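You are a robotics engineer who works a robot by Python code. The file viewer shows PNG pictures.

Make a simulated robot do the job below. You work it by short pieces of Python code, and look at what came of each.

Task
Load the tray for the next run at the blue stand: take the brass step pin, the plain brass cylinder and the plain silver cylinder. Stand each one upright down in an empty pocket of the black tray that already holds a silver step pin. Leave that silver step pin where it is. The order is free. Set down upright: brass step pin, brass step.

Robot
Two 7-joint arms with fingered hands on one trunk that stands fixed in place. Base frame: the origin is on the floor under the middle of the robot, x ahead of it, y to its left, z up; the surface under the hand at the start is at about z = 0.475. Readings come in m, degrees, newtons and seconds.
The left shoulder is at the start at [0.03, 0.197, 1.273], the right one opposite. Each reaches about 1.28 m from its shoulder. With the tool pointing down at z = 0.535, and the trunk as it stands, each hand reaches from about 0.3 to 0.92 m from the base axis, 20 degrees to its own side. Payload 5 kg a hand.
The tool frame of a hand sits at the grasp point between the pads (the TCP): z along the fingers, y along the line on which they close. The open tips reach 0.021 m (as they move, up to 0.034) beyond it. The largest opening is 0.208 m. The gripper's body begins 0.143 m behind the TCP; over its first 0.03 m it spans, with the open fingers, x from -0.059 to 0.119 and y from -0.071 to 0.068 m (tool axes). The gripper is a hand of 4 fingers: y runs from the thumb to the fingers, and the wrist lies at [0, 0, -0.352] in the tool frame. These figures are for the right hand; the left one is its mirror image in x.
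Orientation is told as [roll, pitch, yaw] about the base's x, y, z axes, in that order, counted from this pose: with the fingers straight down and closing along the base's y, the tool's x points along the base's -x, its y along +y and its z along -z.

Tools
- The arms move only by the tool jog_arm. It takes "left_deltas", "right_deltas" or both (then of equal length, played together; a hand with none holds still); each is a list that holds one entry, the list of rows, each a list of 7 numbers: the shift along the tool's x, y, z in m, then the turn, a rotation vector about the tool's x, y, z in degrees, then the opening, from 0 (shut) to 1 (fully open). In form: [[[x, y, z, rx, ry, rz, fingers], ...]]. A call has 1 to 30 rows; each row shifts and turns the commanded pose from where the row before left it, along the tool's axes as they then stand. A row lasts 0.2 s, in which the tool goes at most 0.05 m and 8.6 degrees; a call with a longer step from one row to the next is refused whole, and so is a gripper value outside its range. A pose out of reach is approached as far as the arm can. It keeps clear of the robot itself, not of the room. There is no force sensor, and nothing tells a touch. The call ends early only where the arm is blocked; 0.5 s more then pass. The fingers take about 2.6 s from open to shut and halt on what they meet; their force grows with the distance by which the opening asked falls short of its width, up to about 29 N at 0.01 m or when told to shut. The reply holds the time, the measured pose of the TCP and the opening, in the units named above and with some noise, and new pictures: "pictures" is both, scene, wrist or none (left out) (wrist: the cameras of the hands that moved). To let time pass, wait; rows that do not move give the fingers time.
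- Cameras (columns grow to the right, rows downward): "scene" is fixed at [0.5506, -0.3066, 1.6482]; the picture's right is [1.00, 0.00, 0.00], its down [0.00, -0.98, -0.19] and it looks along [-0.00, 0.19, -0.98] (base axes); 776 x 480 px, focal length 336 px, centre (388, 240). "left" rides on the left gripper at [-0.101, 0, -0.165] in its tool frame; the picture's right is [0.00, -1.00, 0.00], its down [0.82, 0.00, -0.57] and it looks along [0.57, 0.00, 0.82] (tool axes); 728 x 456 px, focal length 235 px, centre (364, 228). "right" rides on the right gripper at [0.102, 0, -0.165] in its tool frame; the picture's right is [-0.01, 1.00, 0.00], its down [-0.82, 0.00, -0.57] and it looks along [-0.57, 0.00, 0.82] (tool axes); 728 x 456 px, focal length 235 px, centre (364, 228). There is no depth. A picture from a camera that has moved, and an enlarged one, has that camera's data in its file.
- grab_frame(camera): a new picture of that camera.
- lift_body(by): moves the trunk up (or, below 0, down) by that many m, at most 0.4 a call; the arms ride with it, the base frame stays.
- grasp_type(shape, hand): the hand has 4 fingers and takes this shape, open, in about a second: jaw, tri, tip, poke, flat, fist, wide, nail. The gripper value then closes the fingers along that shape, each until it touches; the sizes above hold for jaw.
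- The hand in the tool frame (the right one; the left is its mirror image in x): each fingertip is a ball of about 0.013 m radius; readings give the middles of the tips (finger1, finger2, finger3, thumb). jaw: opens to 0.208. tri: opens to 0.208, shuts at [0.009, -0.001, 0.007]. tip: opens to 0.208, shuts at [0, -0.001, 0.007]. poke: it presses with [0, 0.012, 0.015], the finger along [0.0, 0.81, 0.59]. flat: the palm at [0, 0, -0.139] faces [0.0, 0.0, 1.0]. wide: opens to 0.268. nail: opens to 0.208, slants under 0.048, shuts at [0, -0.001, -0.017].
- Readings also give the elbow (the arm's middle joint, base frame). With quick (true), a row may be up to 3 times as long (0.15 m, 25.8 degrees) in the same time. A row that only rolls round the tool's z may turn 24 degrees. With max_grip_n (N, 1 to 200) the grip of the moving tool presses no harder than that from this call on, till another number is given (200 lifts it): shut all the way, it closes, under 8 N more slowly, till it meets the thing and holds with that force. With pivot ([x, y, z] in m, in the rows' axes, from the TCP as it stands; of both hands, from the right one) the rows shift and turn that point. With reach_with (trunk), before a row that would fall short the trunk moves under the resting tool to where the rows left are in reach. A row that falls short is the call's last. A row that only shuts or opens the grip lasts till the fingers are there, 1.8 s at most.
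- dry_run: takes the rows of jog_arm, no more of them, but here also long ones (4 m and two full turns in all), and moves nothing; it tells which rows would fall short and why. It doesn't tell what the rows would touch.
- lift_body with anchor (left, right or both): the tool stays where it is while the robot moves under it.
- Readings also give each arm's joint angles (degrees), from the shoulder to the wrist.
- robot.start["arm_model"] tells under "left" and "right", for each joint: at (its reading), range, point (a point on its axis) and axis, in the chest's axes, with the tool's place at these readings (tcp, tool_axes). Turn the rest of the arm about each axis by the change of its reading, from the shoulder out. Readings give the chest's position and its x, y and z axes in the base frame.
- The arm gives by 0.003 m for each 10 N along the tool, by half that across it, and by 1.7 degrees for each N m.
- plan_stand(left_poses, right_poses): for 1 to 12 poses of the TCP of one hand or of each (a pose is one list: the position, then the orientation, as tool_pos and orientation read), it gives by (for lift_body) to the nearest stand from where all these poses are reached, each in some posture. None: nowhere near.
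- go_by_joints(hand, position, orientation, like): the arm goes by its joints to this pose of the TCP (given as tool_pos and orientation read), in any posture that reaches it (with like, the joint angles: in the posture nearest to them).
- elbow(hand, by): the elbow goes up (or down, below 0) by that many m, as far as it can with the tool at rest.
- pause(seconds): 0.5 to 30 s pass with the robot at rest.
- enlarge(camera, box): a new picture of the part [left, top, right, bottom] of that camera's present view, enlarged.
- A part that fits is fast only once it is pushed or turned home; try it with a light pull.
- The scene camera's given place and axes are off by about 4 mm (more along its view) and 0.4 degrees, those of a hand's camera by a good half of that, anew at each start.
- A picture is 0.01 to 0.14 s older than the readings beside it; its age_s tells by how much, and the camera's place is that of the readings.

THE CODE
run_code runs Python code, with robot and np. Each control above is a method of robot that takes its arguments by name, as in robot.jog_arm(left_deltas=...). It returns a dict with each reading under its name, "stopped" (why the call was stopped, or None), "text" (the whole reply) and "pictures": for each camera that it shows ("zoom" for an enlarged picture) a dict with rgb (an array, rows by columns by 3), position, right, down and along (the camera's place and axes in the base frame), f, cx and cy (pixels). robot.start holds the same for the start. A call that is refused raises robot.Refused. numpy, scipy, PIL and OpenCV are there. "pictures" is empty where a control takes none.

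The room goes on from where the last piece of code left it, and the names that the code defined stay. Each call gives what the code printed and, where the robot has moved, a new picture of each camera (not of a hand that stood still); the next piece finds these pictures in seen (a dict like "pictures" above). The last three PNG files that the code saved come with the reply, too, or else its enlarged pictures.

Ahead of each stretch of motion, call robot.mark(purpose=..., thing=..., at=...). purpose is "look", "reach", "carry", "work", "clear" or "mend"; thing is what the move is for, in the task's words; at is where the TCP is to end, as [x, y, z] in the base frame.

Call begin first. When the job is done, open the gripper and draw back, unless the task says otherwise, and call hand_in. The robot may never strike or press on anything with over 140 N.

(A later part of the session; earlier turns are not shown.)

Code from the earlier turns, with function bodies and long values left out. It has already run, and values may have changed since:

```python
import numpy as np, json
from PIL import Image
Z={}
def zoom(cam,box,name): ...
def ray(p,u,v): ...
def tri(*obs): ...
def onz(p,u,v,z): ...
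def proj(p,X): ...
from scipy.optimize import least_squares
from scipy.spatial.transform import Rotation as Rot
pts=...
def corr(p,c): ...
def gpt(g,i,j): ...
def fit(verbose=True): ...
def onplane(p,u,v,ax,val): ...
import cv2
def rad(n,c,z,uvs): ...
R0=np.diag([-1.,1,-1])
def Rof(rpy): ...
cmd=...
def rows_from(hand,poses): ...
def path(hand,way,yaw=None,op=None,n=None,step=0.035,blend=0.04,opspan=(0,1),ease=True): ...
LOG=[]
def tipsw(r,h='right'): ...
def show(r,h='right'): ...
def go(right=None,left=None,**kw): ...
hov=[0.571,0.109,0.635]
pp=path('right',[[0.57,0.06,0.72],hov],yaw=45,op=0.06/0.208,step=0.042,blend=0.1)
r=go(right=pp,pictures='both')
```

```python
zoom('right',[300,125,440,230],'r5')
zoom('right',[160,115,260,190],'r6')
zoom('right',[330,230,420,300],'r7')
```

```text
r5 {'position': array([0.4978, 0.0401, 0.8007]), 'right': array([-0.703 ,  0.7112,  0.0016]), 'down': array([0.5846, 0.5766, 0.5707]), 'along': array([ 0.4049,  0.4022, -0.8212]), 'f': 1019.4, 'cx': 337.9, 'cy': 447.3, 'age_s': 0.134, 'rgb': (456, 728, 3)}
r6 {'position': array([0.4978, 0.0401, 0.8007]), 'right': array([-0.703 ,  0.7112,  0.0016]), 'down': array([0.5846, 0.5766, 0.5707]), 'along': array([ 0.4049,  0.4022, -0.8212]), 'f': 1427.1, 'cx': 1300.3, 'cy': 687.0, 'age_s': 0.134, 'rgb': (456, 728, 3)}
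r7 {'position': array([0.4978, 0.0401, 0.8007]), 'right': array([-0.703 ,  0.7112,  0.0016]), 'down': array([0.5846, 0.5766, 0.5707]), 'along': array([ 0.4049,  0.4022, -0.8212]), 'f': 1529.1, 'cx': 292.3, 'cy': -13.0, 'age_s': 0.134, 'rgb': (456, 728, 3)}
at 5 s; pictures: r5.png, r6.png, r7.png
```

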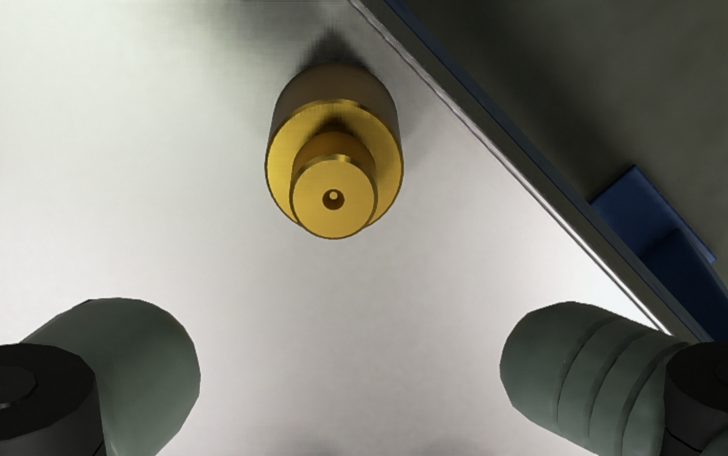

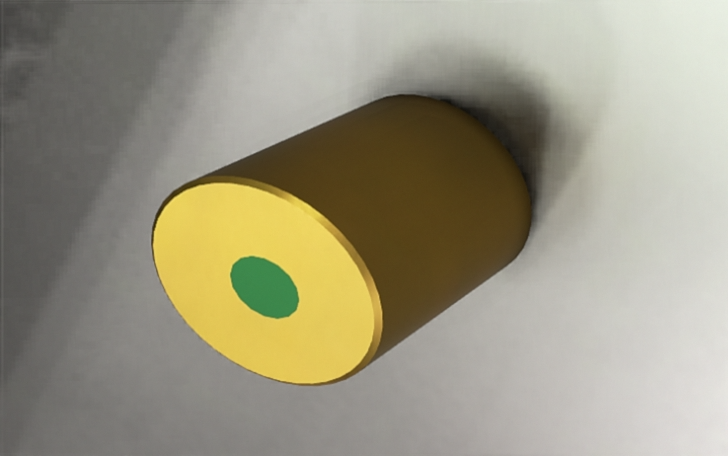

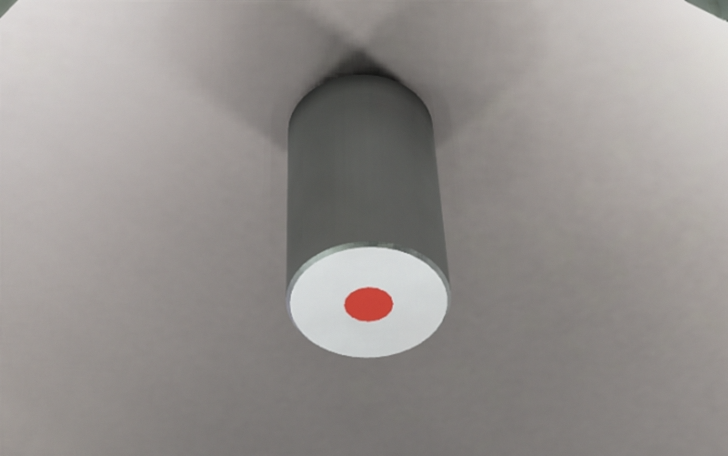

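```python
zoom('right',[0,0,200,260],'r8')
zoom('left',[400,170,600,370],'l7')
zoom('scene',[385,245,525,345],'s6')
```

```text
r8 {'position': array([0.4978, 0.0401, 0.8007]), 'right': array([-0.703 ,  0.7112,  0.0016]), 'down': array([0.5846, 0.5766, 0.5707]), 'along': array([ 0.4049,  0.4022, -0.8212]), 'f': 411.7, 'cx': 638.4, 'cy': 399.9, 'age_s': 0.134, 'rgb': (456, 728, 3)}
l7 {'position': array([0.8614, 0.3315, 0.941 ]), 'right': array([ 3.5e-03, -1.0e+00,  5.0e-04]), 'down': array([-0.8197, -0.0026,  0.5727]), 'along': array([-0.5727, -0.0024, -0.8197]), 'f': 535.2, 'cx': 53.9, 'cy': 132.2, 'age_s': 0.112, 'rgb': (456, 728, 3)}
s6 {'position': array([ 0.5506, -0.3066,  1.6482]), 'right': array([1.    , 0.0018, 0.    ]), 'down': array([ 0.0017, -0.9827, -0.1853]), 'along': array([-3.000e-04,  1.853e-01, -9.827e-01]), 'f': 1611.7, 'cx': 66.4, 'cy': -24.0, 'age_s': 0.122, 'rgb': (480, 776, 3)}
at 5 s; pictures: r8.png, l7.png, s6.png
```

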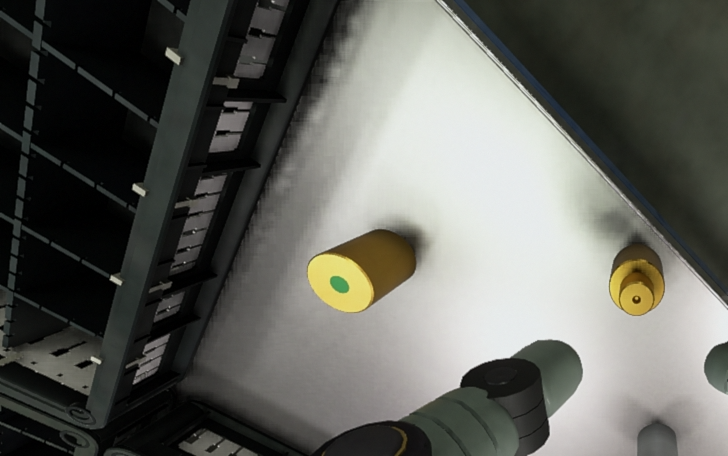

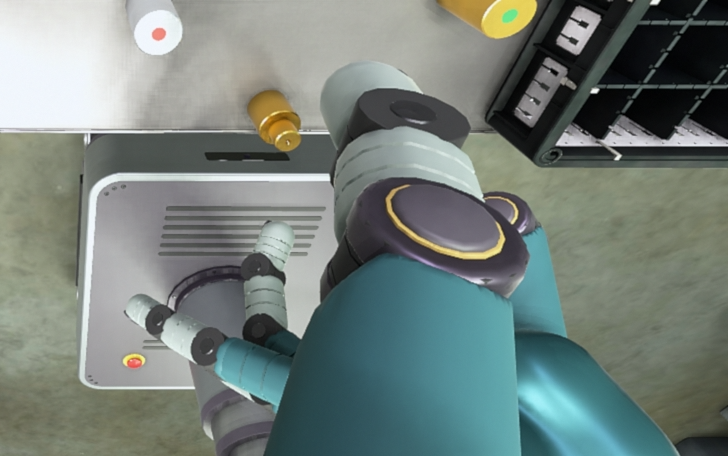

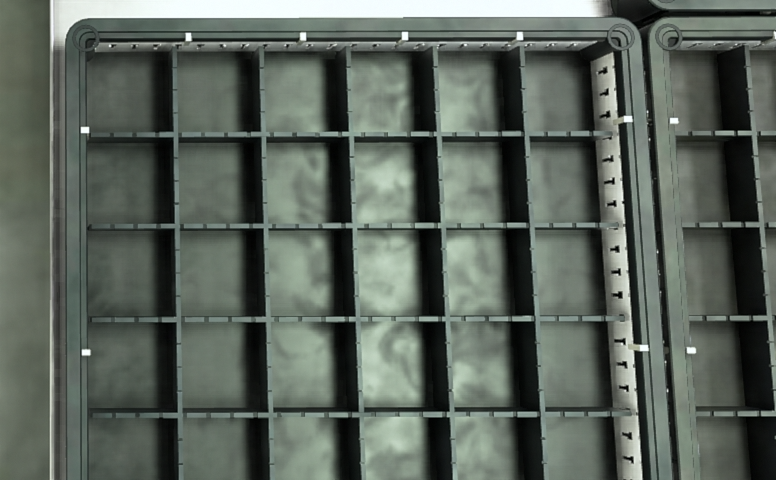

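```python
pts['bpin'].append(('r5',333.3,199.5));pts['bcyl'].append(('r6',264.7,287));pts['silver'].append(('r7',368.7,304.3))
pts['c1'].append(('r8',172,55));pts['c2'].append(('r8',138,189));pts['c3'].append(('r8',115,279));pts['c4'].append(('r8',95,360))
pts['ringFL']=[('s6',619,38),('r4',499,349),('r8',80,415)]
pts['n1'].append(('s6',84.5,130));pts['n2'].append(('s6',86,352.5))
C,g,P,s=fit()
CZ={n:corr(Z[n],C[n[0]]) for n in Z}
T=tipsw(LOG[-1])
print(proj(CZ['r5'],T[1]),proj(CZ['r5'],T[3]),proj(Z['r5'],T[1]),proj(Z['r5'],T[3]))
print(proj(CZ['l7'],T[0]),proj(CZ['l7'],T[1]),proj(CZ['l7'],T[2]))
for k in pts:
    print(k,[(n,(proj(CZ[n],P[k])-[u,v]).round(1).tolist()) for n,u,v in pts[k]])
```

```text
rms 0.40876442945761815 max 1.4504627042492757
s [-1.5 -2.7  4.3] [0.48 0.09 0.17]
r [-0.1 -1.2  0.1] [-0.19 -0.21 -0.09]
l [ 0.3  0.2 -1. ] [-0.09  0.27 -0.08]
grid [ 7.472e-01 -4.136e-01  5.306e-01  6.060e-02  6.250e-02  2.000e-04] [0.0017 0.0015 0.0019 0.0002 0.0001 0.0021]
silver [0.6793 0.2439 0.5425] [0.0016 0.0015 0.0018]
bpin [0.5707 0.1094 0.54  ] [0.0013 0.0011 0.0019]
bcyl [ 0.6964 -0.0335  0.5421] [0.0015 0.0013 0.0019]
spin [ 0.5965 -0.6643  0.5425] [0.0018 0.002  0.0027]
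c1 [ 0.6339 -0.1301  0.5519] [0.0014 0.0012 0.0019]
c2 [ 0.7125 -0.1299  0.5519] [0.0015 0.0013 0.0019]
c3 [ 0.7824 -0.1299  0.552 ] [0.0017 0.0015 0.0019]
c4 [ 0.8613 -0.1297  0.5519] [0.0018 0.0016 0.0019]
n1 [ 0.5627 -0.1941  0.5518] [0.0013 0.0011 0.0019]
n2 [ 0.563  -0.341   0.5518] [0.0013 0.0012 0.0019]
n4 [ 0.5633 -0.6344  0.5518] [0.0016 0.0015 0.0019]
ringNL [ 0.5637 -0.1313  0.5515] [0.0013 0.0011 0.0019]
ringNR [ 0.564  -0.6962  0.5515] [0.0017 0.0016 0.002 ]
ringFL [ 0.93   -0.1307  0.5514] [0.0022 0.0018 0.0019]
[556.82603791 362.93980403] [105.12600314 372.84949742] [552.28108711 359.89759576] [100.95236126 370.31102212]
[193.70825827 345.11134651] [280.23233281 234.38721925] [141.74027216 307.54679524]
silver [('s1', [0.1, 0.0]), ('l1', [-0.1, 0.4]), ('r1', [0.1, -0.5]), ('l4', [-0.3, 0.1]), ('r7', [-0.7, 0.1])]
bpin [('s1', [0.4, 0.1]), ('l1', [1.4, -0.5]), ('r1', [0.2, -0.4]), ('l6', [-0.1, -0.1]), ('r5', [0.2, 0.0])]
bcyl [('s1', [-0.0, -0.8]), ('l1', [-0.3, 0.5]), ('l2', [0.3, 0.2]), ('l5', [0.1, -0.3]), ('r6', [0.0, -0.1])]
spin [('s2', [1.0, -0.4]), ('r2', [-0.3, -0.4])]
c1 [('s5', [0.5, 0.9]), ('r3', [0.6, -0.4]), ('l2', [0.6, -0.3]), ('r8', [1.0, -0.3])]
c2 [('s5', [0.1, 0.4]), ('r3', [-0.1, 0.0]), ('r4', [0.4, 0.0]), ('l2', [0.3, 0.1]), ('r8', [0.5, -0.1])]
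c3 [('s5', [-0.0, 1.1]), ('r4', [0.5, -0.3]), ('l3', [-0.0, -0.1]), ('r8', [0.1, 0.4])]
c4 [('s5', [0.2, 0.5]), ('r4', [1.2, -0.7]), ('l3', [-0.0, -0.3]), ('r8', [-0.2, -0.2])]
n1 [('r3', [0.4, -0.1]), ('l2', [0.3, 0.1]), ('s6', [0.2, 0.2])]
n2 [('r3', [0.1, -0.2]), ('l2', [0.3, -0.1]), ('s6', [-0.1, -0.1])]
n4 [('r2', [-0.6, 0.1]), ('s2', [0.2, -1.1])]
ringNL [('s5', [-1.1, 0.5]), ('r3', [-0.1, 1.1]), ('l2', [-0.7, -0.1])]
ringNR [('s2', [-0.2, 0.1]), ('r2', [0.1, 0.1])]
ringFL [('s6', [0.3, -0.9]), ('r4', [0.1, -0.5]), ('r8', [-0.8, -0.1])]
at 5 s; pictures: none, as the robot has not moved
```

```python
RG=Rof([0,0,45])@Rot.from_rotvec([np.radians(-2.5),0,0]).as_matrix()
def resync(r,h='right'):
    cmd[h][0]=np.array(r[h+'_tool_pos'])
def withR(poses,R2,hand='right'):
    R=cmd[hand][1];rv=Rot.from_matrix(R.T@R2).as_rotvec();n=len(poses)
    return [(p,R@Rot.from_rotvec(rv*min(1,(k+1)/(n*.7))).as_matrix(),o) for k,(p,_,o) in enumerate(poses)]
resync(LOG[-1])
mid=np.array([0,0,0.0066])
tgt=np.array([0.5707,0.1094,0.5335])-RG@mid-RG[:,1]*0.0013
print(tgt)
robot.mark(purpose='reach',thing='brass step pin',at=[float(v) for v in tgt])
r=go(right=withR(path('right',[tgt],op=0.042/0.208,n=7,opspan=(0,.6)),RG),pictures='wrist')
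zoom('right',[300,165,430,265],'r9')
zoom('left',[420,185,500,275],'l8')
```

```text
[0.57182193 0.10827807 0.54003701]
t 7.2 stopped None pos [0.5747, 0.1072, 0.5402] cmd [0.5718 0.1083 0.54  ] ori [2.5, 0.1, 44.9] w 0.044
 tips [[0.0369, 0.1609, -0.017], [0.0005, 0.0331, 0.0083], [-0.0375, 0.1642, -0.0203], [0.0004, -0.0377, 0.0064]]
 joints [-19.0, 87.4, -5.0, 86.7, -42.1, 17.8, -74.7] chest [0.0056, 0.0023, 1.2732]
 tips world [[0.5507, 0.1305, 0.5334], [0.6008, 0.0804, 0.5322]]
r9 {'position': array([0.5071, 0.0316, 0.706 ]), 'right': array([-0.702 ,  0.7107,  0.0442]), 'down': array([0.6022, 0.5596, 0.5694]), 'along': array([ 0.38  ,  0.4263, -0.8208]), 'f': 1070.3, 'cx': 359.4, 'cy': 287.3, 'age_s': 0.111, 'rgb': (456, 728, 3)}
l8 {'position': array([0.8613, 0.3315, 0.9409]), 'right': array([ 3.5e-03, -1.0e+00,  4.0e-04]), 'down': array([-0.8199, -0.0026,  0.5725]), 'along': array([-0.5725, -0.0024, -0.8199]), 'f': 1189.3, 'cx': -122.4, 'cy': 217.9, 'age_s': 0.122, 'rgb': (456, 728, 3)}
at 7 s; pictures: scene, right, r9.png, l8.png
```

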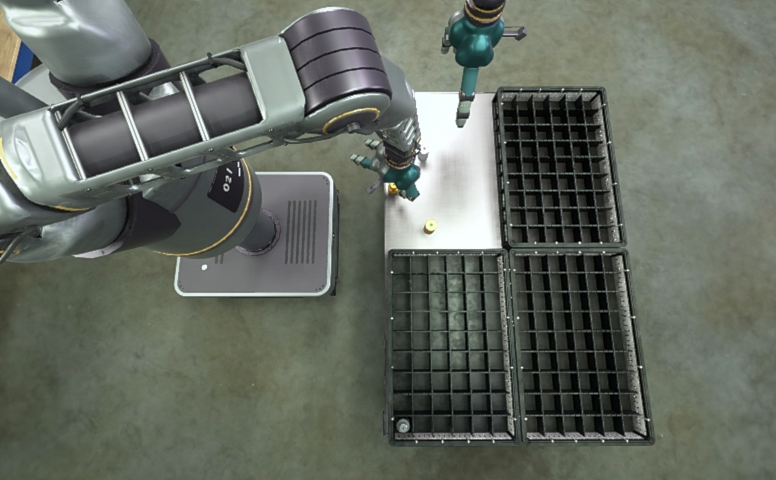

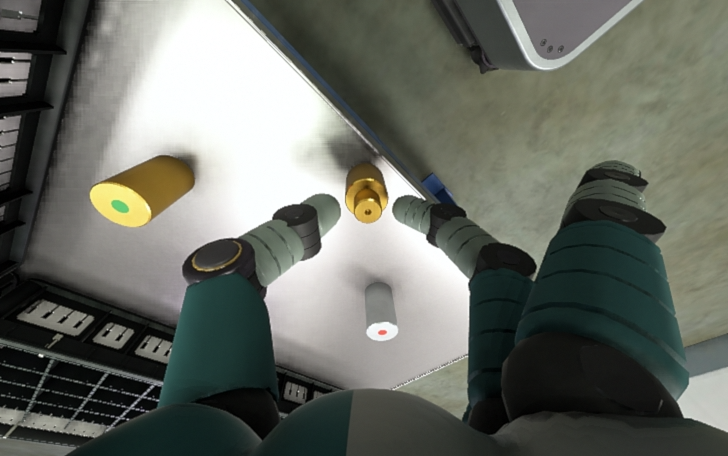

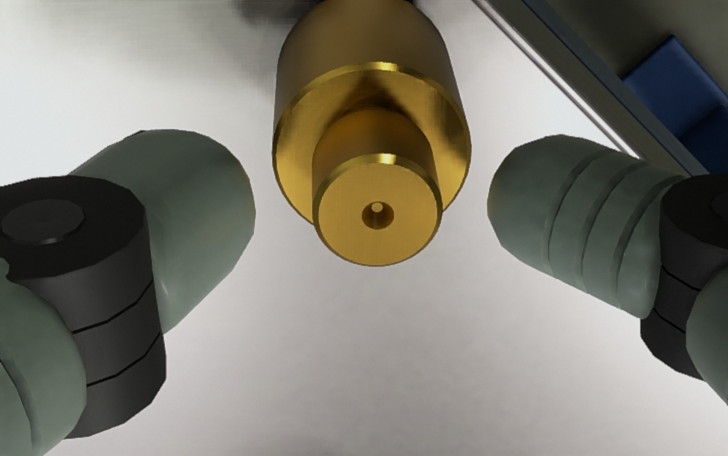

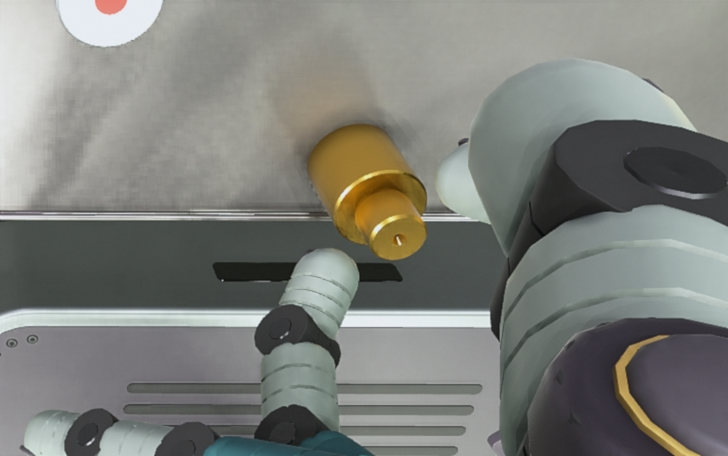

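```python
zoom('right',[70,140,210,240],'r10')
zoom('right',[340,270,430,350],'r11')
pts['bpin']+= [('r9',377.5,214),('l8',399,240)]
C,g,P,s=fit()
CZ={n:corr(Z[n],C[n[0]]) for n in Z}
T=tipsw(LOG[-1])
print('finger',tri((CZ['r9'],556,203),(CZ['l8'],327,279)),T[1].round(4))
print('thumb',tri((CZ['r9'],175,211),(CZ['l8'],472,178)),T[3].round(4))
print('pin',tri((CZ['r9'],377.5,214),(CZ['l8'],399,240)))
for n in ('r9','l8'):
    im=Z[n]['rgb'].copy()
    for X,rr in ((T[1],.013),(T[3],.015)):
        u=proj(CZ[n],X);d=(X-CZ[n]['position'])@CZ[n]['along']
        cv2.circle(im,(int(u[0]),int(u[1])),int(rr*Z[n]['f']/d),(255,0,0),1,cv2.LINE_AA)
    Image.fromarray(im).save('o_'+n+'.png')
```

```text
r10 {'position': array([0.5071, 0.0316, 0.706 ]), 'right': array([-0.702 ,  0.7107,  0.0442]), 'down': array([0.6022, 0.5596, 0.5694]), 'along': array([ 0.38  ,  0.4263, -0.8208]), 'f': 1070.3, 'cx': 1385.4, 'cy': 401.3, 'age_s': 0.111, 'rgb': (456, 728, 3)}
r11 {'position': array([0.5071, 0.0316, 0.706 ]), 'right': array([-0.702 ,  0.7107,  0.0442]), 'down': array([0.6022, 0.5596, 0.5694]), 'along': array([ 0.38  ,  0.4263, -0.8208]), 'f': 1337.9, 'cx': 244.3, 'cy': -239.4, 'age_s': 0.111, 'rgb': (456, 728, 3)}
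rms 0.4825705881563451 max 2.191454241788004
s [-1.  -3.   4.1] [0.46 0.1  0.2 ]
r [ 0.1 -0.6  0.8] [-0.13 -0.25 -0.08]
l [-0.2 -0.8 -1. ] [-0.06  0.27 -0.06]
grid [ 7.479e-01 -4.140e-01  5.298e-01  6.060e-02  6.260e-02 -2.000e-04] [0.0017 0.0015 0.0021 0.0002 0.0001 0.0021]
silver [0.6803 0.2442 0.5417] [0.0016 0.0015 0.0019]
bpin [0.5713 0.1095 0.5387] [0.0014 0.0012 0.002 ]
bcyl [ 0.6972 -0.0333  0.5413] [0.0015 0.0013 0.002 ]
spin [ 0.5969 -0.6648  0.5418] [0.0018 0.0021 0.0028]
c1 [ 0.6347 -0.1301  0.551 ] [0.0014 0.0012 0.002 ]
c2 [ 0.7133 -0.13    0.5511] [0.0016 0.0013 0.002 ]
c3 [ 0.7833 -0.13    0.5511] [0.0017 0.0015 0.002 ]
c4 [ 0.8622 -0.1298  0.5511] [0.0019 0.0016 0.002 ]
n1 [ 0.5634 -0.1941  0.5509] [0.0013 0.0011 0.002 ]
n2 [ 0.5636 -0.3411  0.551 ] [0.0014 0.0012 0.0021]
n4 [ 0.5638 -0.635   0.5509] [0.0016 0.0015 0.002 ]
ringNL [ 0.5644 -0.1312  0.5507] [0.0013 0.0011 0.002 ]
ringNR [ 0.5645 -0.6969  0.5507] [0.0017 0.0016 0.0021]
ringFL [ 0.931  -0.1309  0.5505] [0.0022 0.0018 0.0021]
finger (array([0.5478, 0.1331, 0.5355]), [0.0006, 0.0006]) [0.5507 0.1305 0.5334]
thumb (array([0.5983, 0.084 , 0.5331]), [0.0005, 0.0005]) [0.6008 0.0804 0.5322]
pin (array([0.5709, 0.1091, 0.5388]), [0.0004, 0.0004])
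at 7 s; pictures: r11.png, o_r9.png, o_l8.png
```

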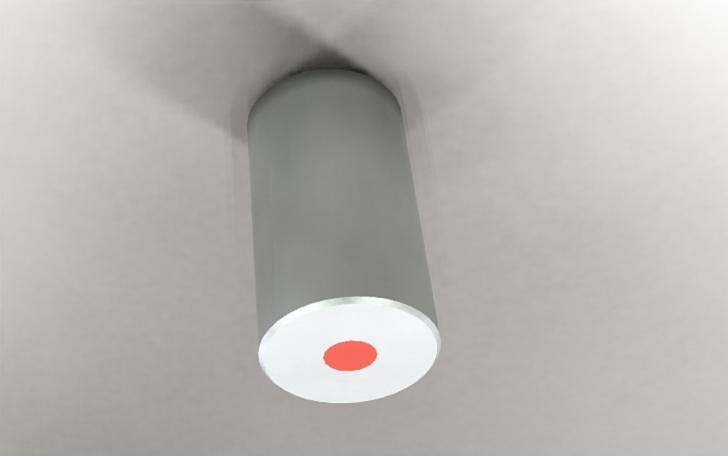

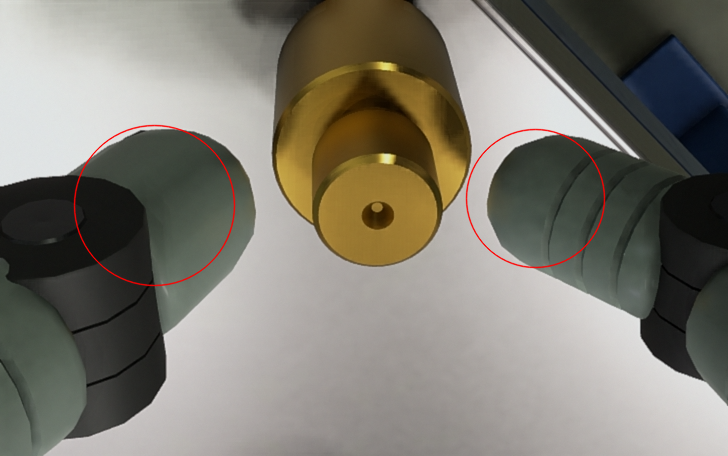

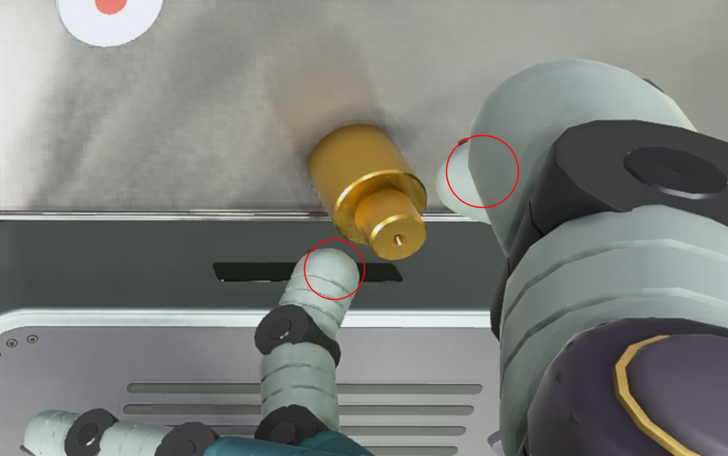

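```python
cmd['right'][0]=np.array([0.5742,0.1072,0.5400])
RG=Rof([0,0,45])@Rot.from_rotvec([np.radians(-1.3),0,0]).as_matrix()
p=cmd['right'][0]+np.array([-0.0012,0.0,-0.002])
robot.mark(purpose='reach',thing='brass step pin',at=[float(v) for v in p])
r=go(right=[(p,RG,0.036/0.208),(p,RG,0.030/0.208),(p,RG,0.0)],max_grip_n=25,pictures='wrist')
zoom('right',[300,165,430,265],'r12')
zoom('left',[430,195,490,260],'l9')
```

```text
t 9.0 stopped None pos [0.5718, 0.1064, 0.539] cmd [0.573  0.1072 0.538 ] ori [1.4, 0.2, 44.9] w 0.024
 tips [[0.0377, 0.1428, -0.0024], [0.0, 0.0207, 0.0059], [-0.0369, 0.14, 0.0007], [0.0008, -0.0244, 0.004]]
 joints [-20.6, 87.8, -6.3, 87.1, -42.1, 16.8, -73.2] chest [0.0056, 0.0023, 1.2732]
 tips world [[0.5571, 0.1211, 0.5336], [0.5884, 0.0886, 0.5344]]
r12 {'position': array([0.5036, 0.0328, 0.7033]), 'right': array([-0.7019,  0.7118,  0.0257]), 'down': array([0.5957, 0.5669, 0.569 ]), 'along': array([ 0.3904,  0.4148, -0.8219]), 'f': 1070.3, 'cx': 359.4, 'cy': 287.3, 'age_s': 0.112, 'rgb': (456, 728, 3)}
l9 {'position': array([0.8614, 0.3314, 0.9408]), 'right': array([ 3.3e-03, -1.0e+00,  5.0e-04]), 'down': array([-0.8198, -0.0025,  0.5726]), 'along': array([-0.5726, -0.0024, -0.8198]), 'f': 1646.7, 'cx': -309.5, 'cy': 231.5, 'age_s': 0.123, 'rgb': (456, 728, 3)}
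at 9 s; pictures: scene, right, r12.png, l9.png
```

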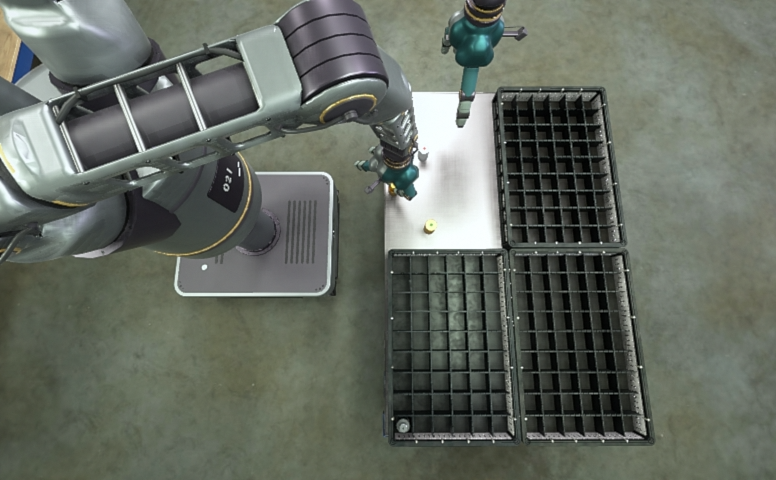

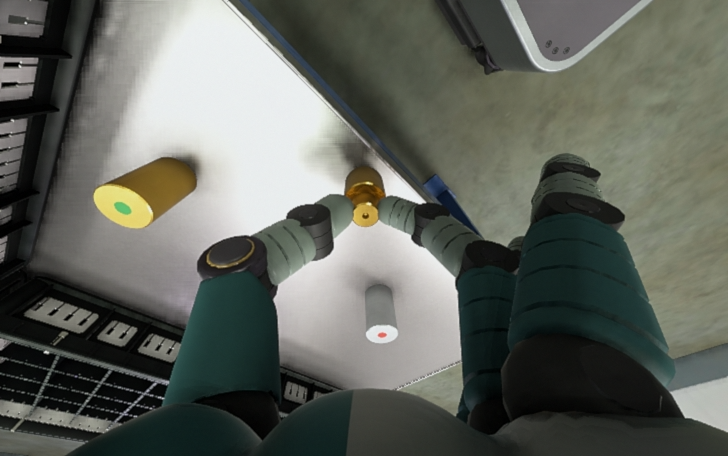

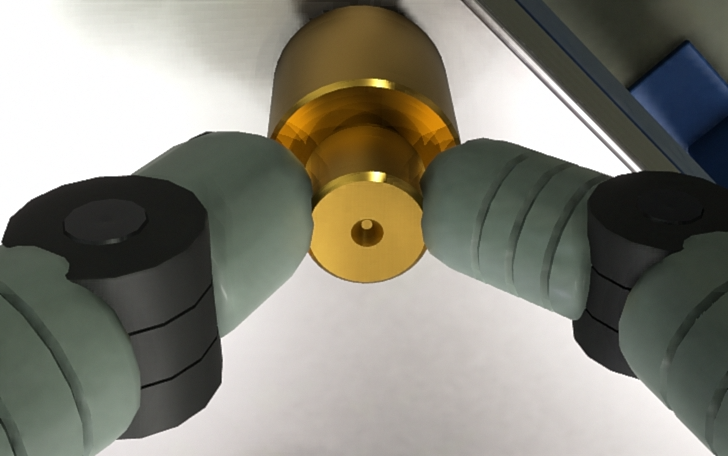

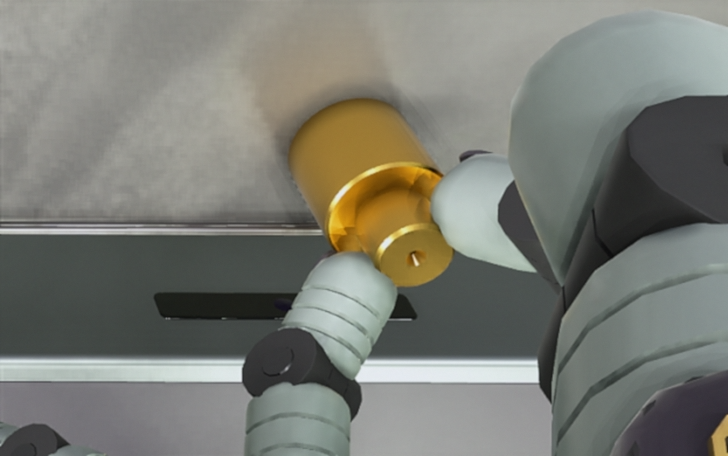

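```python
def cz(n): return corr(Z[n],C[n[0]])
def intool(r,X,h='right'): return (Rof(r[h+'_orientation']).T@(np.array(X)-r[h+'_tool_pos'])).round(4)
a=tri((cz('r12'),367,232),(cz('l9'),415,258));print('pin top',a,intool(LOG[-1],a[0]))
print('finger',tri((cz('r12'),491,208),(cz('l9'),354,293)),'thumb',tri((cz('r12'),233,213),(cz('l9'),480,203)))
pocket=lambda col,row: gpt(g,col+.5,row+.5)
print(pocket(3,4),pocket(3,3),pocket(3,2))
robot.mark(purpose='carry',thing='brass step pin',at=[float(v) for v in pocket(3,4)[:2]]+[0.545])
p=cmd['right'][0].copy()
r=go(right=[(p+[0,0,dz],RG,0.0) for dz in (.002,.005,.008)],pictures='wrist')
zoom('right',[300,165,430,265],'r13')
zoom('left',[430,195,490,260],'l10')
```

```text
pin top (array([0.5724, 0.1083, 0.5384]), [0.0006, 0.0006]) [-0.0018  0.0009  0.0006]
finger (array([0.5553, 0.1222, 0.5344]), [0.0003, 0.0003]) thumb (array([0.5887, 0.0905, 0.5326]), [0.001, 0.001])
[ 0.77826103 -0.41399788  0.52975596] [ 0.77827211 -0.35140827  0.52975596] [ 0.77828319 -0.28881866  0.52975596]
t 10.1 stopped None pos [0.5717, 0.1074, 0.5463] cmd [0.573  0.1072 0.546 ] ori [1.5, 0.2, 44.9] w 0.0233
 tips [[0.0374, 0.1383, 0.0011], [-0.0001, 0.0203, 0.007], [-0.0367, 0.1342, 0.0029], [0.0006, -0.025, 0.0045]]
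 joints [-21.0, 86.9, -6.3, 88.0, -42.1, 16.9, -72.9] chest [0.0059, 0.0025, 1.2732]
 tips world [[0.5573, 0.122, 0.5398], [0.5888, 0.0893, 0.5411]]
r13 {'position': array([0.5027, 0.0349, 0.7114]), 'right': array([-0.7025,  0.7112,  0.0253]), 'down': array([0.5954, 0.5678, 0.5685]), 'along': array([ 0.39  ,  0.4144, -0.8223]), 'f': 1070.3, 'cx': 359.4, 'cy': 287.3, 'age_s': 0.112, 'rgb': (456, 728, 3)}
l10 {'position': array([0.8614, 0.3317, 0.9407]), 'right': array([ 3.6e-03, -1.0e+00,  5.0e-04]), 'down': array([-0.8197, -0.0026,  0.5728]), 'along': array([-0.5728, -0.0025, -0.8197]), 'f': 1646.7, 'cx': -309.5, 'cy': 231.5, 'age_s': 0.124, 'rgb': (456, 728, 3)}
at 10 s; pictures: scene, right, r13.png, l10.png
```

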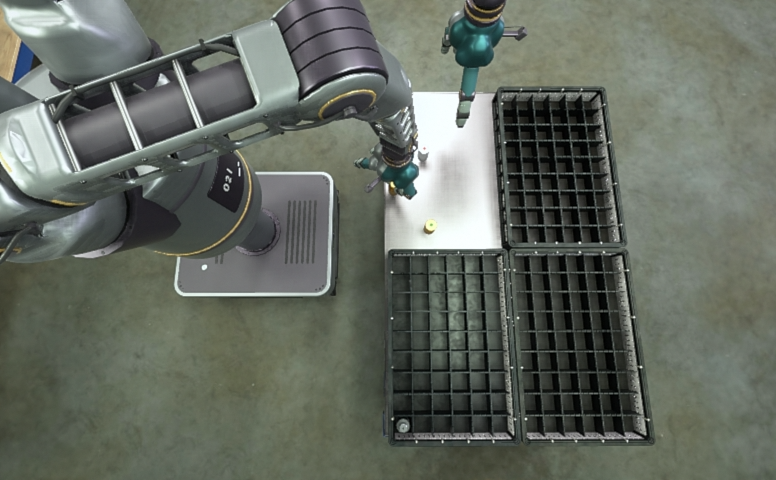

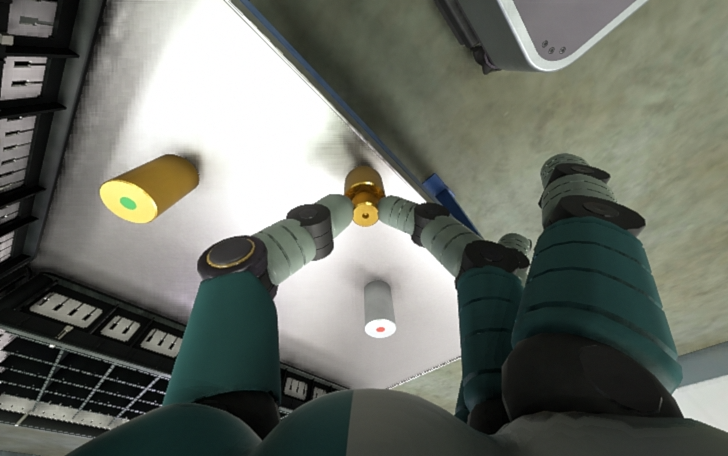

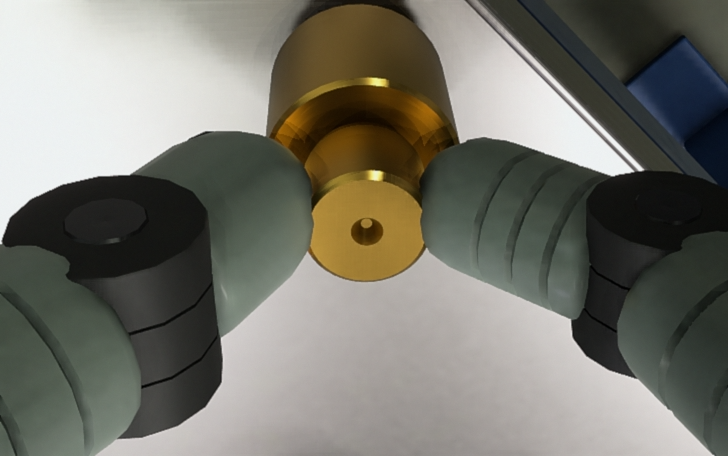

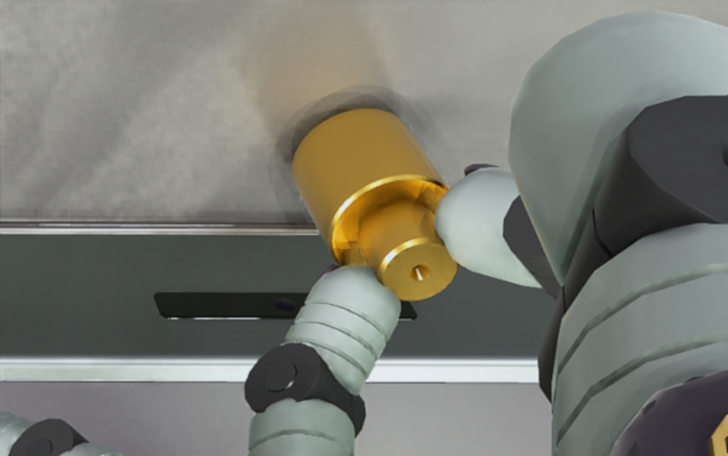

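```python
a=tri((cz('r13'),367,231),(cz('l10'),420,272));off=intool(LOG[-1],a[0]);print(a,off)
pk=pocket(3,4)
end=np.r_[(pk-RG@np.array([-0.0018,0.0009,0]))[:2],0.608]
p=cmd['right'][0]
pp=path('right',[[p[0],p[1],0.645],[end[0],end[1],0.645],end],step=0.034,blend=[0.075,0.035],n=26)
print(np.array([q[0] for q in pp]).round(3))
print(robot.dry_run(right_deltas=[rows_from('right',pp)])['text'])
r=go(right=pp,pictures='wrist')
zoom('right',[280,120,450,265],'r14')
zoom('right',[300,165,430,265],'r15')
```

```text
(array([0.572 , 0.1101, 0.5455]), [0.0001, 0.0001]) [-0.0021  0.0017  0.0008]
[[ 0.573  0.107  0.549]
 [ 0.573  0.107  0.556]
 [ 0.573  0.107  0.569]
 [ 0.573  0.106  0.587]
 [ 0.576  0.1    0.61 ]
 [ 0.582  0.084  0.632]
 [ 0.593  0.055  0.644]
 [ 0.606  0.024  0.645]
 [ 0.618 -0.007  0.645]
 [ 0.63  -0.039  0.645]
 [ 0.642 -0.07   0.645]
 [ 0.655 -0.101  0.645]
 [ 0.667 -0.133  0.645]
 [ 0.679 -0.164  0.645]
 [ 0.691 -0.195  0.645]
 [ 0.703 -0.226  0.645]
 [ 0.716 -0.258  0.645]
 [ 0.728 -0.289  0.645]
 [ 0.74  -0.32   0.645]
 [ 0.752 -0.351  0.645]
 [ 0.763 -0.378  0.645]
 [ 0.771 -0.399  0.642]
 [ 0.776 -0.412  0.631]
 [ 0.777 -0.415  0.618]
 [ 0.778 -0.416  0.611]
 [ 0.778 -0.416  0.608]]
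every row is in reach
right fingertips at the last pose, as now bent (base frame): [[0.651, -0.345, 0.611], [0.761, -0.402, 0.602], [0.707, -0.295, 0.609], [0.793, -0.434, 0.603]]
t 16.3 stopped None pos [0.7753, -0.4166, 0.6088] cmd [ 0.7776 -0.4159  0.608 ] ori [1.2, 0.0, 44.8] w 0.0231
 tips [[0.037, 0.1254, 0.0064], [-0.0001, 0.0203, 0.007], [-0.0367, 0.1342, 0.0029], [0.0006, -0.025, 0.0045]]
 joints [27.8, 75.7, 9.5, 61.1, -41.2, 42.7, -130.1] chest [0.0073, -0.0004, 1.2716]
 tips world [[0.761, -0.402, 0.6022], [0.7924, -0.4347, 0.6038]]
r14 {'position': array([ 0.7064, -0.4889,  0.7722]), 'right': array([-0.7019,  0.712 ,  0.021 ]), 'down': array([0.5917, 0.5665, 0.5735]), 'along': array([ 0.3965,  0.415 , -0.8189]), 'f': 738.2, 'cx': 360.9, 'cy': 339.6, 'age_s': 0.132, 'rgb': (456, 728, 3)}
r15 {'position': array([ 0.7064, -0.4889,  0.7722]), 'right': array([-0.7019,  0.712 ,  0.021 ]), 'down': array([0.5917, 0.5665, 0.5735]), 'along': array([ 0.3965,  0.415 , -0.8189]), 'f': 1070.3, 'cx': 359.4, 'cy': 287.3, 'age_s': 0.132, 'rgb': (456, 728, 3)}
at 16 s; pictures: scene, right, r14.png, r15.png
```

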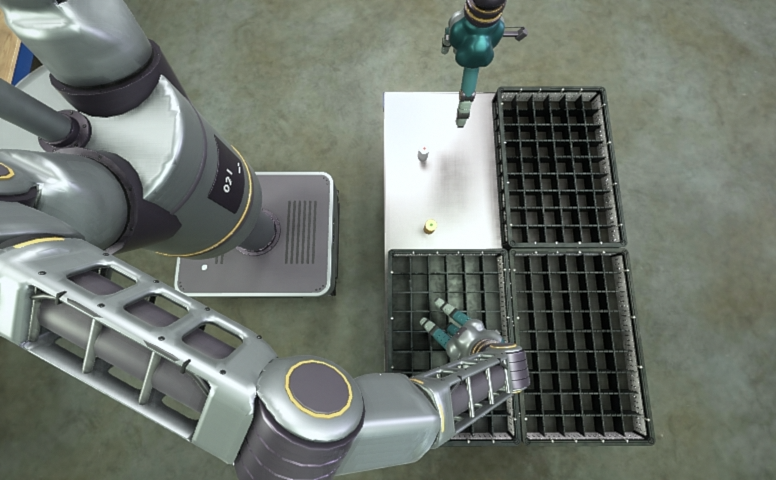

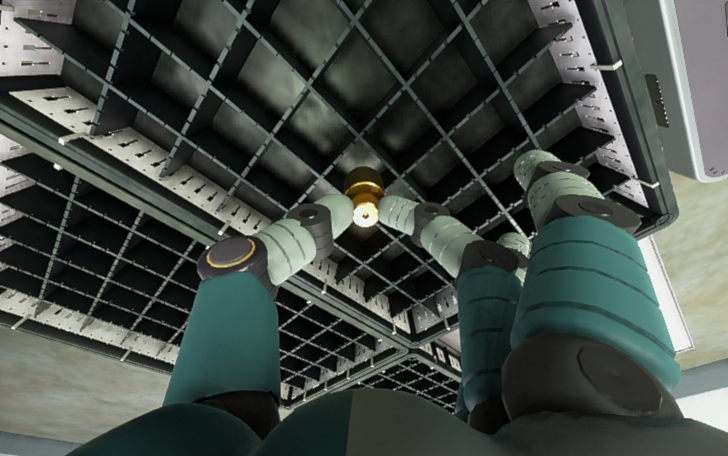

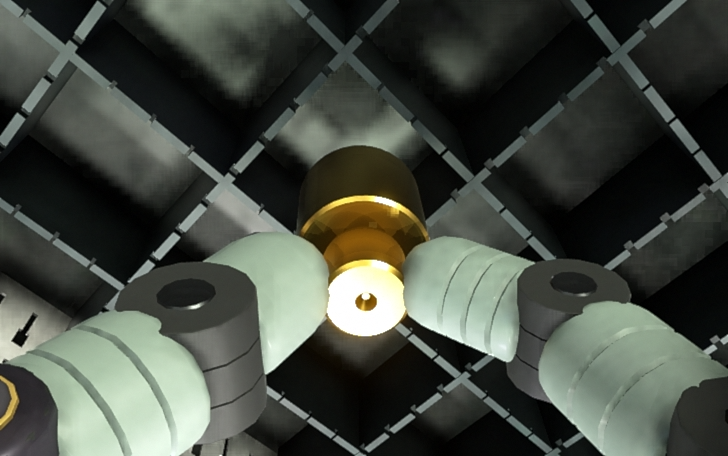

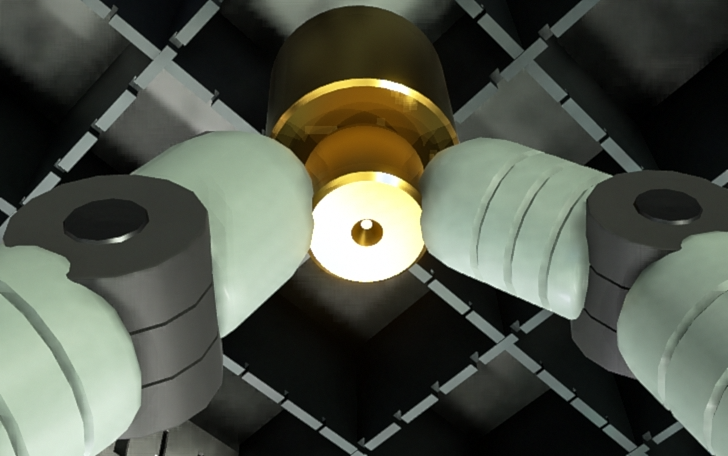

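```python
obs=[(3,5,343,53),(4,5,223,180),(3,4,474,181),(4,6,69,51),(2,4,620,54),(4,3,462,377),(2,3,722,183)]
for i,j,u,v in obs: print(i,j,onz(cz('r14'),u,v,g[2]),gpt(g,i,j).round(4))
def local_grid(n,obs):
    f=lambda d:np.concatenate([proj(cz(n),gpt(g,i,j)+d)-[u,v] for i,j,u,v in obs])
    s=least_squares(f,np.zeros(3),x_scale=.001);return s.x.round(4),np.abs(s.fun).max().round(1)
d,e=local_grid('r14',obs);print(d,e)
r=LOG[-1]
pin=np.array(r['right_tool_pos'])+Rof(r['right_orientation'])@np.array([-0.002,0.0013,0.0007])
print('pin top',pin.round(4),proj(cz('r15'),pin),'pocket',(pk+d).round(4))
im=Z['r14']['rgb'].copy()
for dz,rr in ((0,.0118),(-.0225,.01975),(-.0615,.01975)):
    th=np.linspace(0,2*np.pi,60);X=pin+np.c_[rr*np.cos(th),rr*np.sin(th),np.full(60,dz)]
    cv2.polylines(im,[proj(cz('r14'),X).round().astype(np.int32)],True,(255,0,0),1)
Image.fromarray(im).save('o.png')
```

```text
3 5 [ 0.7501 -0.4481  0.5298] [ 0.7479 -0.4453  0.5298]
4 5 [ 0.8096 -0.4486  0.5298] [ 0.8086 -0.4453  0.5298]
3 4 [ 0.7492 -0.3858  0.5298] [ 0.748  -0.3827  0.5298]
4 6 [ 0.8093 -0.5096  0.5298] [ 0.8086 -0.5079  0.5298]
2 4 [ 0.6892 -0.3852  0.5298] [ 0.6873 -0.3827  0.5298]
4 3 [ 0.8091 -0.3232  0.5298] [ 0.8086 -0.3201  0.5298]
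2 3 [ 0.6889 -0.3225  0.5298] [ 0.6873 -0.3201  0.5298]
[ 0.0017 -0.0022 -0.0014] 2.3
pin top [ 0.7758 -0.4143  0.6081] [369.23936788 228.29295217] pocket [ 0.78   -0.4162  0.5284]
at 16 s; pictures: o.png
```

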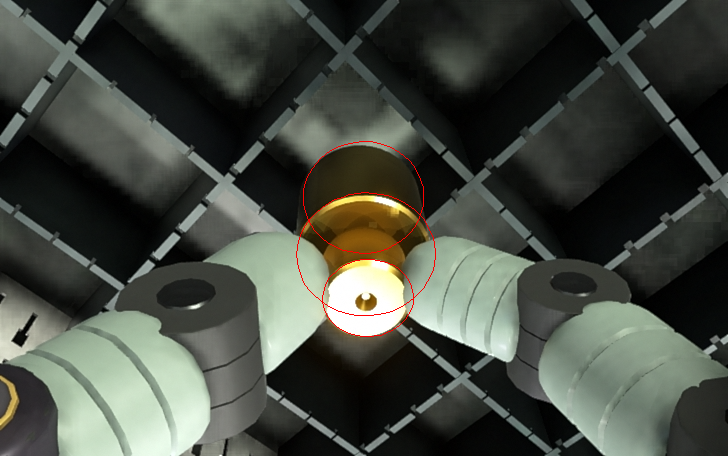

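```python
p=cmd['right'][0].copy()
q=p+[0.002,0,0]
zs=[.604,.595,.583,.571,.560,.552,.547,.544,.5425,.5415]
robot.mark(purpose='carry',thing='brass step pin',at=[float(q[0]),float(q[1]),0.5415])
r=go(right=[(np.r_[(p+(q-p)*min(1,(k+1)/2))[:2],z],RG,0.0) for k,z in enumerate(zs)],pictures='wrist')
zoom('right',[280,120,450,265],'r16')
zoom('right',[300,165,430,265],'r17')
```

```text
t 18.7 stopped None pos [0.7779, -0.4157, 0.5427] cmd [ 0.7796 -0.4159  0.5415] ori [1.2, 0.0, 44.8] w 0.0231
 tips [[0.037, 0.1254, 0.0064], [-0.0001, 0.0203, 0.007], [-0.0367, 0.1342, 0.0029], [0.0006, -0.025, 0.0045]]
 joints [28.6, 83.7, 9.7, 52.1, -41.1, 43.0, -132.6] chest [0.0072, -0.0003, 1.2717]
 tips world [[0.7636, -0.4011, 0.5361], [0.795, -0.4338, 0.5377]]
r16 {'position': array([ 0.7088, -0.4893,  0.707 ]), 'right': array([-0.6997,  0.714 ,  0.0234]), 'down': array([0.5945, 0.5639, 0.5732]), 'along': array([ 0.396 ,  0.415 , -0.8191]), 'f': 738.2, 'cx': 360.9, 'cy': 339.6, 'age_s': 0.133, 'rgb': (456, 728, 3)}
r17 {'position': array([ 0.7088, -0.4893,  0.707 ]), 'right': array([-0.6997,  0.714 ,  0.0234]), 'down': array([0.5945, 0.5639, 0.5732]), 'along': array([ 0.396 ,  0.415 , -0.8191]), 'f': 1070.3, 'cx': 359.4, 'cy': 287.3, 'age_s': 0.133, 'rgb': (456, 728, 3)}
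at 19 s; pictures: scene, right, r16.png, r17.png
```

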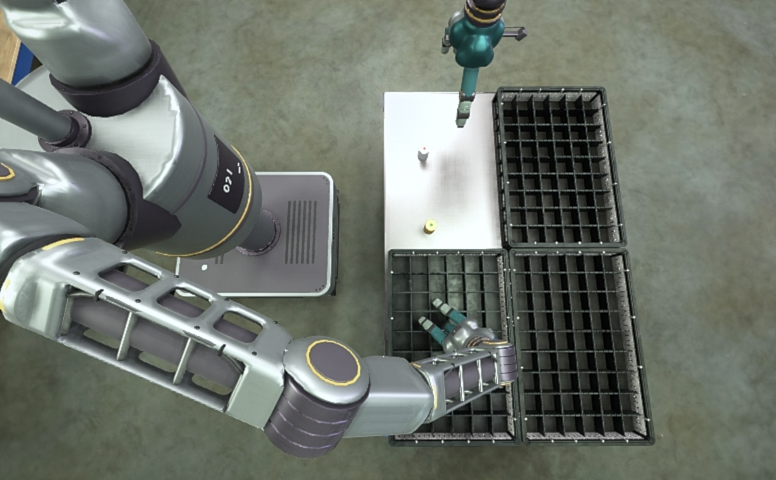

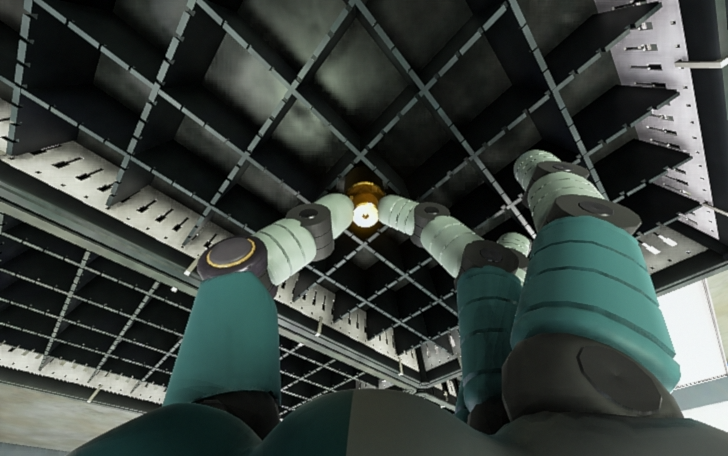

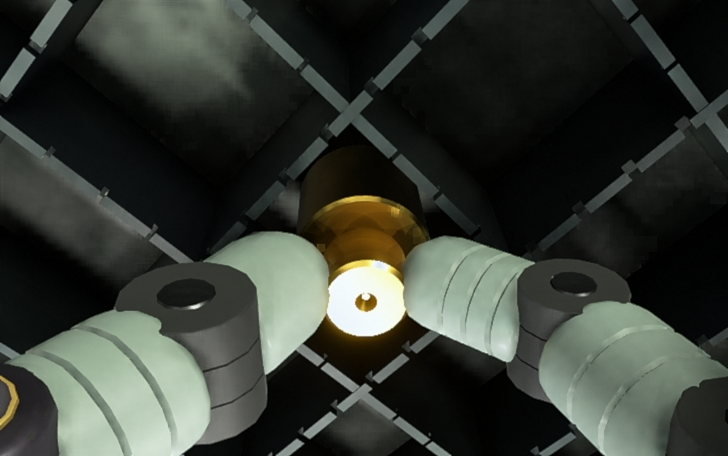

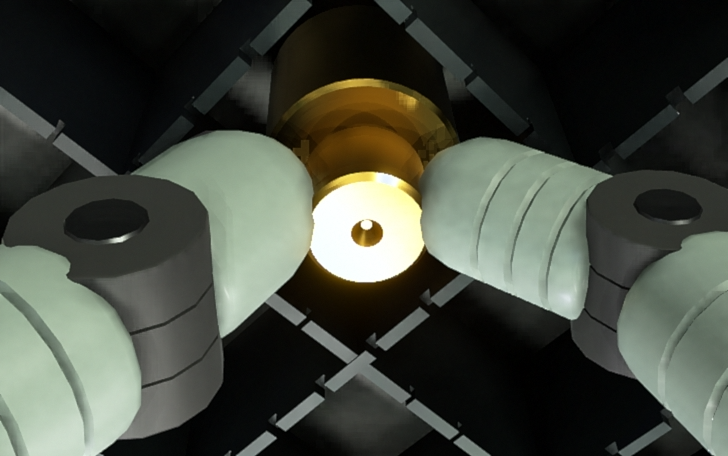

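```python
Z['rf1']=seen['right']
zoom('right',[200,30,580,270],'r18')
for i,j in [(3,5),(4,4),(2,4),(2,5),(3,6),(1,4),(4,6),(4,7)]: print(i,j,proj(cz('r18'),gpt(g,i,j)+d).round(1))
obs=[(3,5,350,112),(4,4,364,390),(2,4,704,116)]
d2,e=local_grid('r16',obs);print(d2,e)
r=LOG[-1]
pin=np.array(r['right_tool_pos'])+Rof(r['right_orientation'])@np.array([-0.0015,0.0009,0.0007])
print(pin,proj(cz('r17'),pin),(pk+d2))
```

```text
r18 {'position': array([ 0.7088, -0.4893,  0.707 ]), 'right': array([-0.6997,  0.714 ,  0.0234]), 'down': array([0.5945, 0.5639, 0.5732]), 'along': array([ 0.396 ,  0.415 , -0.8191]), 'f': 446.0, 'cx': 314.6, 'cy': 376.2, 'age_s': 0.133, 'rgb': (456, 728, 3)}
3 5 [309.3 240.7]
4 4 [315.1 409.1]
2 4 [524.6 240.4]
2 5 [430.7 115.8]
3 6 [178.  114.9]
1 4 [678.2 116.7]
4 6 [ 90.1 241.1]
4 7 [-80. 114.]
[ 0.0021 -0.0018 -0.0039] 2.5
[ 0.77831999 -0.41399417  0.542019  ] [370.71930371 228.48955459] [ 0.78036103 -0.41579788  0.52585596]
at 19 s; pictures: r18.png
```

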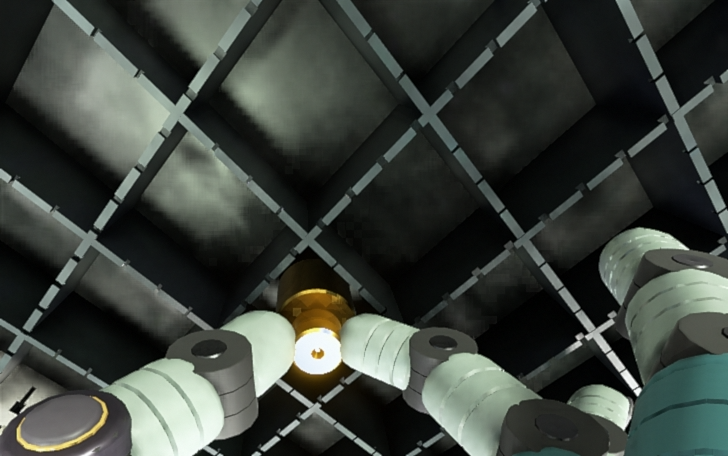

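```python
obs=[(3,5,308,239),(4,4,316,406),(2,4,522.5,238),(2,5,428.5,114),(3,6,177,113),(1,4,676,115),(4,6,90,239),(2,3,592,338),(5,6,24,335)]
d2,e=local_grid('r18',obs);print(d2,e)
# free rotation too
def local6(n,obs):
    f=lambda c:np.concatenate([proj(corr(cz(n),c),gpt(g,i,j))-[u,v] for i,j,u,v in obs])
    s=least_squares(f,np.zeros(6),x_scale=.001);return corr(cz(n),s.x),s.x,np.abs(s.fun).max().round(1)
cam,x,e=local6('r18',obs);print((x[:3]*1000).round(1),np.degrees(x[3:]).round(2),e,cam['position']-cz('r18')['position'])
print('floor corners',onplane(cam,311,195,0,gpt(g,3,5)[0]-.0015),onplane(cam,399,104,1,gpt(g,2,5)[1]-.0015),onplane(cam,220,88,0,gpt(g,3,6)[0]-.0015), onplane(cam,596,103,1,gpt(g,1,4)[1]-.0015))
# pin depth from apparent size
o,dd=ray(cam,318,353.5)
for L in (.192,.194,.196,.198): print(L,(o+dd*L).round(4))
print('dist cam-pin by tool offset',np.linalg.norm(pin-cz('r18')['position']))
```

```text
[ 0.0018 -0.0027 -0.0023] 5.9
[ 4.8  2.8 -1.4] [ 0.29 -0.36 -0.29] 4.5 [-0.00226852  0.00448101  0.00283718]
floor corners [ 0.7464 -0.4444  0.4571] [ 0.6885 -0.4468  0.4797] [ 0.7464 -0.5118  0.4254] [ 0.6269 -0.3842  0.4784]
0.192 [ 0.7767 -0.4114  0.5459]
0.194 [ 0.7774 -0.4107  0.5442]
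0.196 [ 0.7782 -0.4099  0.5425]
0.198 [ 0.7789 -0.4092  0.5408]
dist cam-pin by tool offset 0.19335960540748448
at 19 s; pictures: none, as the robot has not moved
```

```python
obs=obs[:7]
print(local_grid('r18',obs));cam,x,e=local6('r18',obs);print((x[:3]*1000).round(1),np.degrees(x[3:]).round(2),e)
p=cmd['right'][0].copy()
robot.mark(purpose='carry',thing='brass step pin',at=[float(p[0]),float(p[1]),0.5388])
r=go(right=[(p+[0,0,-.0014],RG,0.0),(p+[0,0,-.0027],RG,0.0)],pictures='wrist')
zoom('right',[280,120,450,265],'r19')
zoom('right',[300,165,430,265],'r20')
```

```text
(array([ 0.0016, -0.0028, -0.0026]), np.float64(1.7))
[ 3.4  0.8 -2.1] [-0.42 -0.07  0.03] 1.6
t 19.3 stopped None pos [0.7779, -0.4158, 0.5423] cmd [ 0.7796 -0.4159  0.5388] ori [1.0, -0.2, 44.8] w 0.0232
 tips [[0.037, 0.1254, 0.0064], [-0.0001, 0.0203, 0.007], [-0.0367, 0.1342, 0.0029], [0.0006, -0.025, 0.0045]]
 joints [28.6, 83.8, 9.6, 52.2, -41.2, 42.7, -132.5] chest [0.0068, -0.0002, 1.2718]
 tips world [[0.7636, -0.4012, 0.5357], [0.795, -0.4339, 0.5374]]
r19 {'position': array([ 0.7079, -0.4887,  0.7059]), 'right': array([-0.7009,  0.713 ,  0.0201]), 'down': array([0.592 , 0.5657, 0.574 ]), 'along': array([ 0.3979,  0.4142, -0.8187]), 'f': 738.2, 'cx': 360.9, 'cy': 339.6, 'age_s': 0.133, 'rgb': (456, 728, 3)}
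r20 {'position': array([ 0.7079, -0.4887,  0.7059]), 'right': array([-0.7009,  0.713 ,  0.0201]), 'down': array([0.592 , 0.5657, 0.574 ]), 'along': array([ 0.3979,  0.4142, -0.8187]), 'f': 1070.3, 'cx': 359.4, 'cy': 287.3, 'age_s': 0.133, 'rgb': (456, 728, 3)}
at 19 s; pictures: scene, r19.png, r20.png
```

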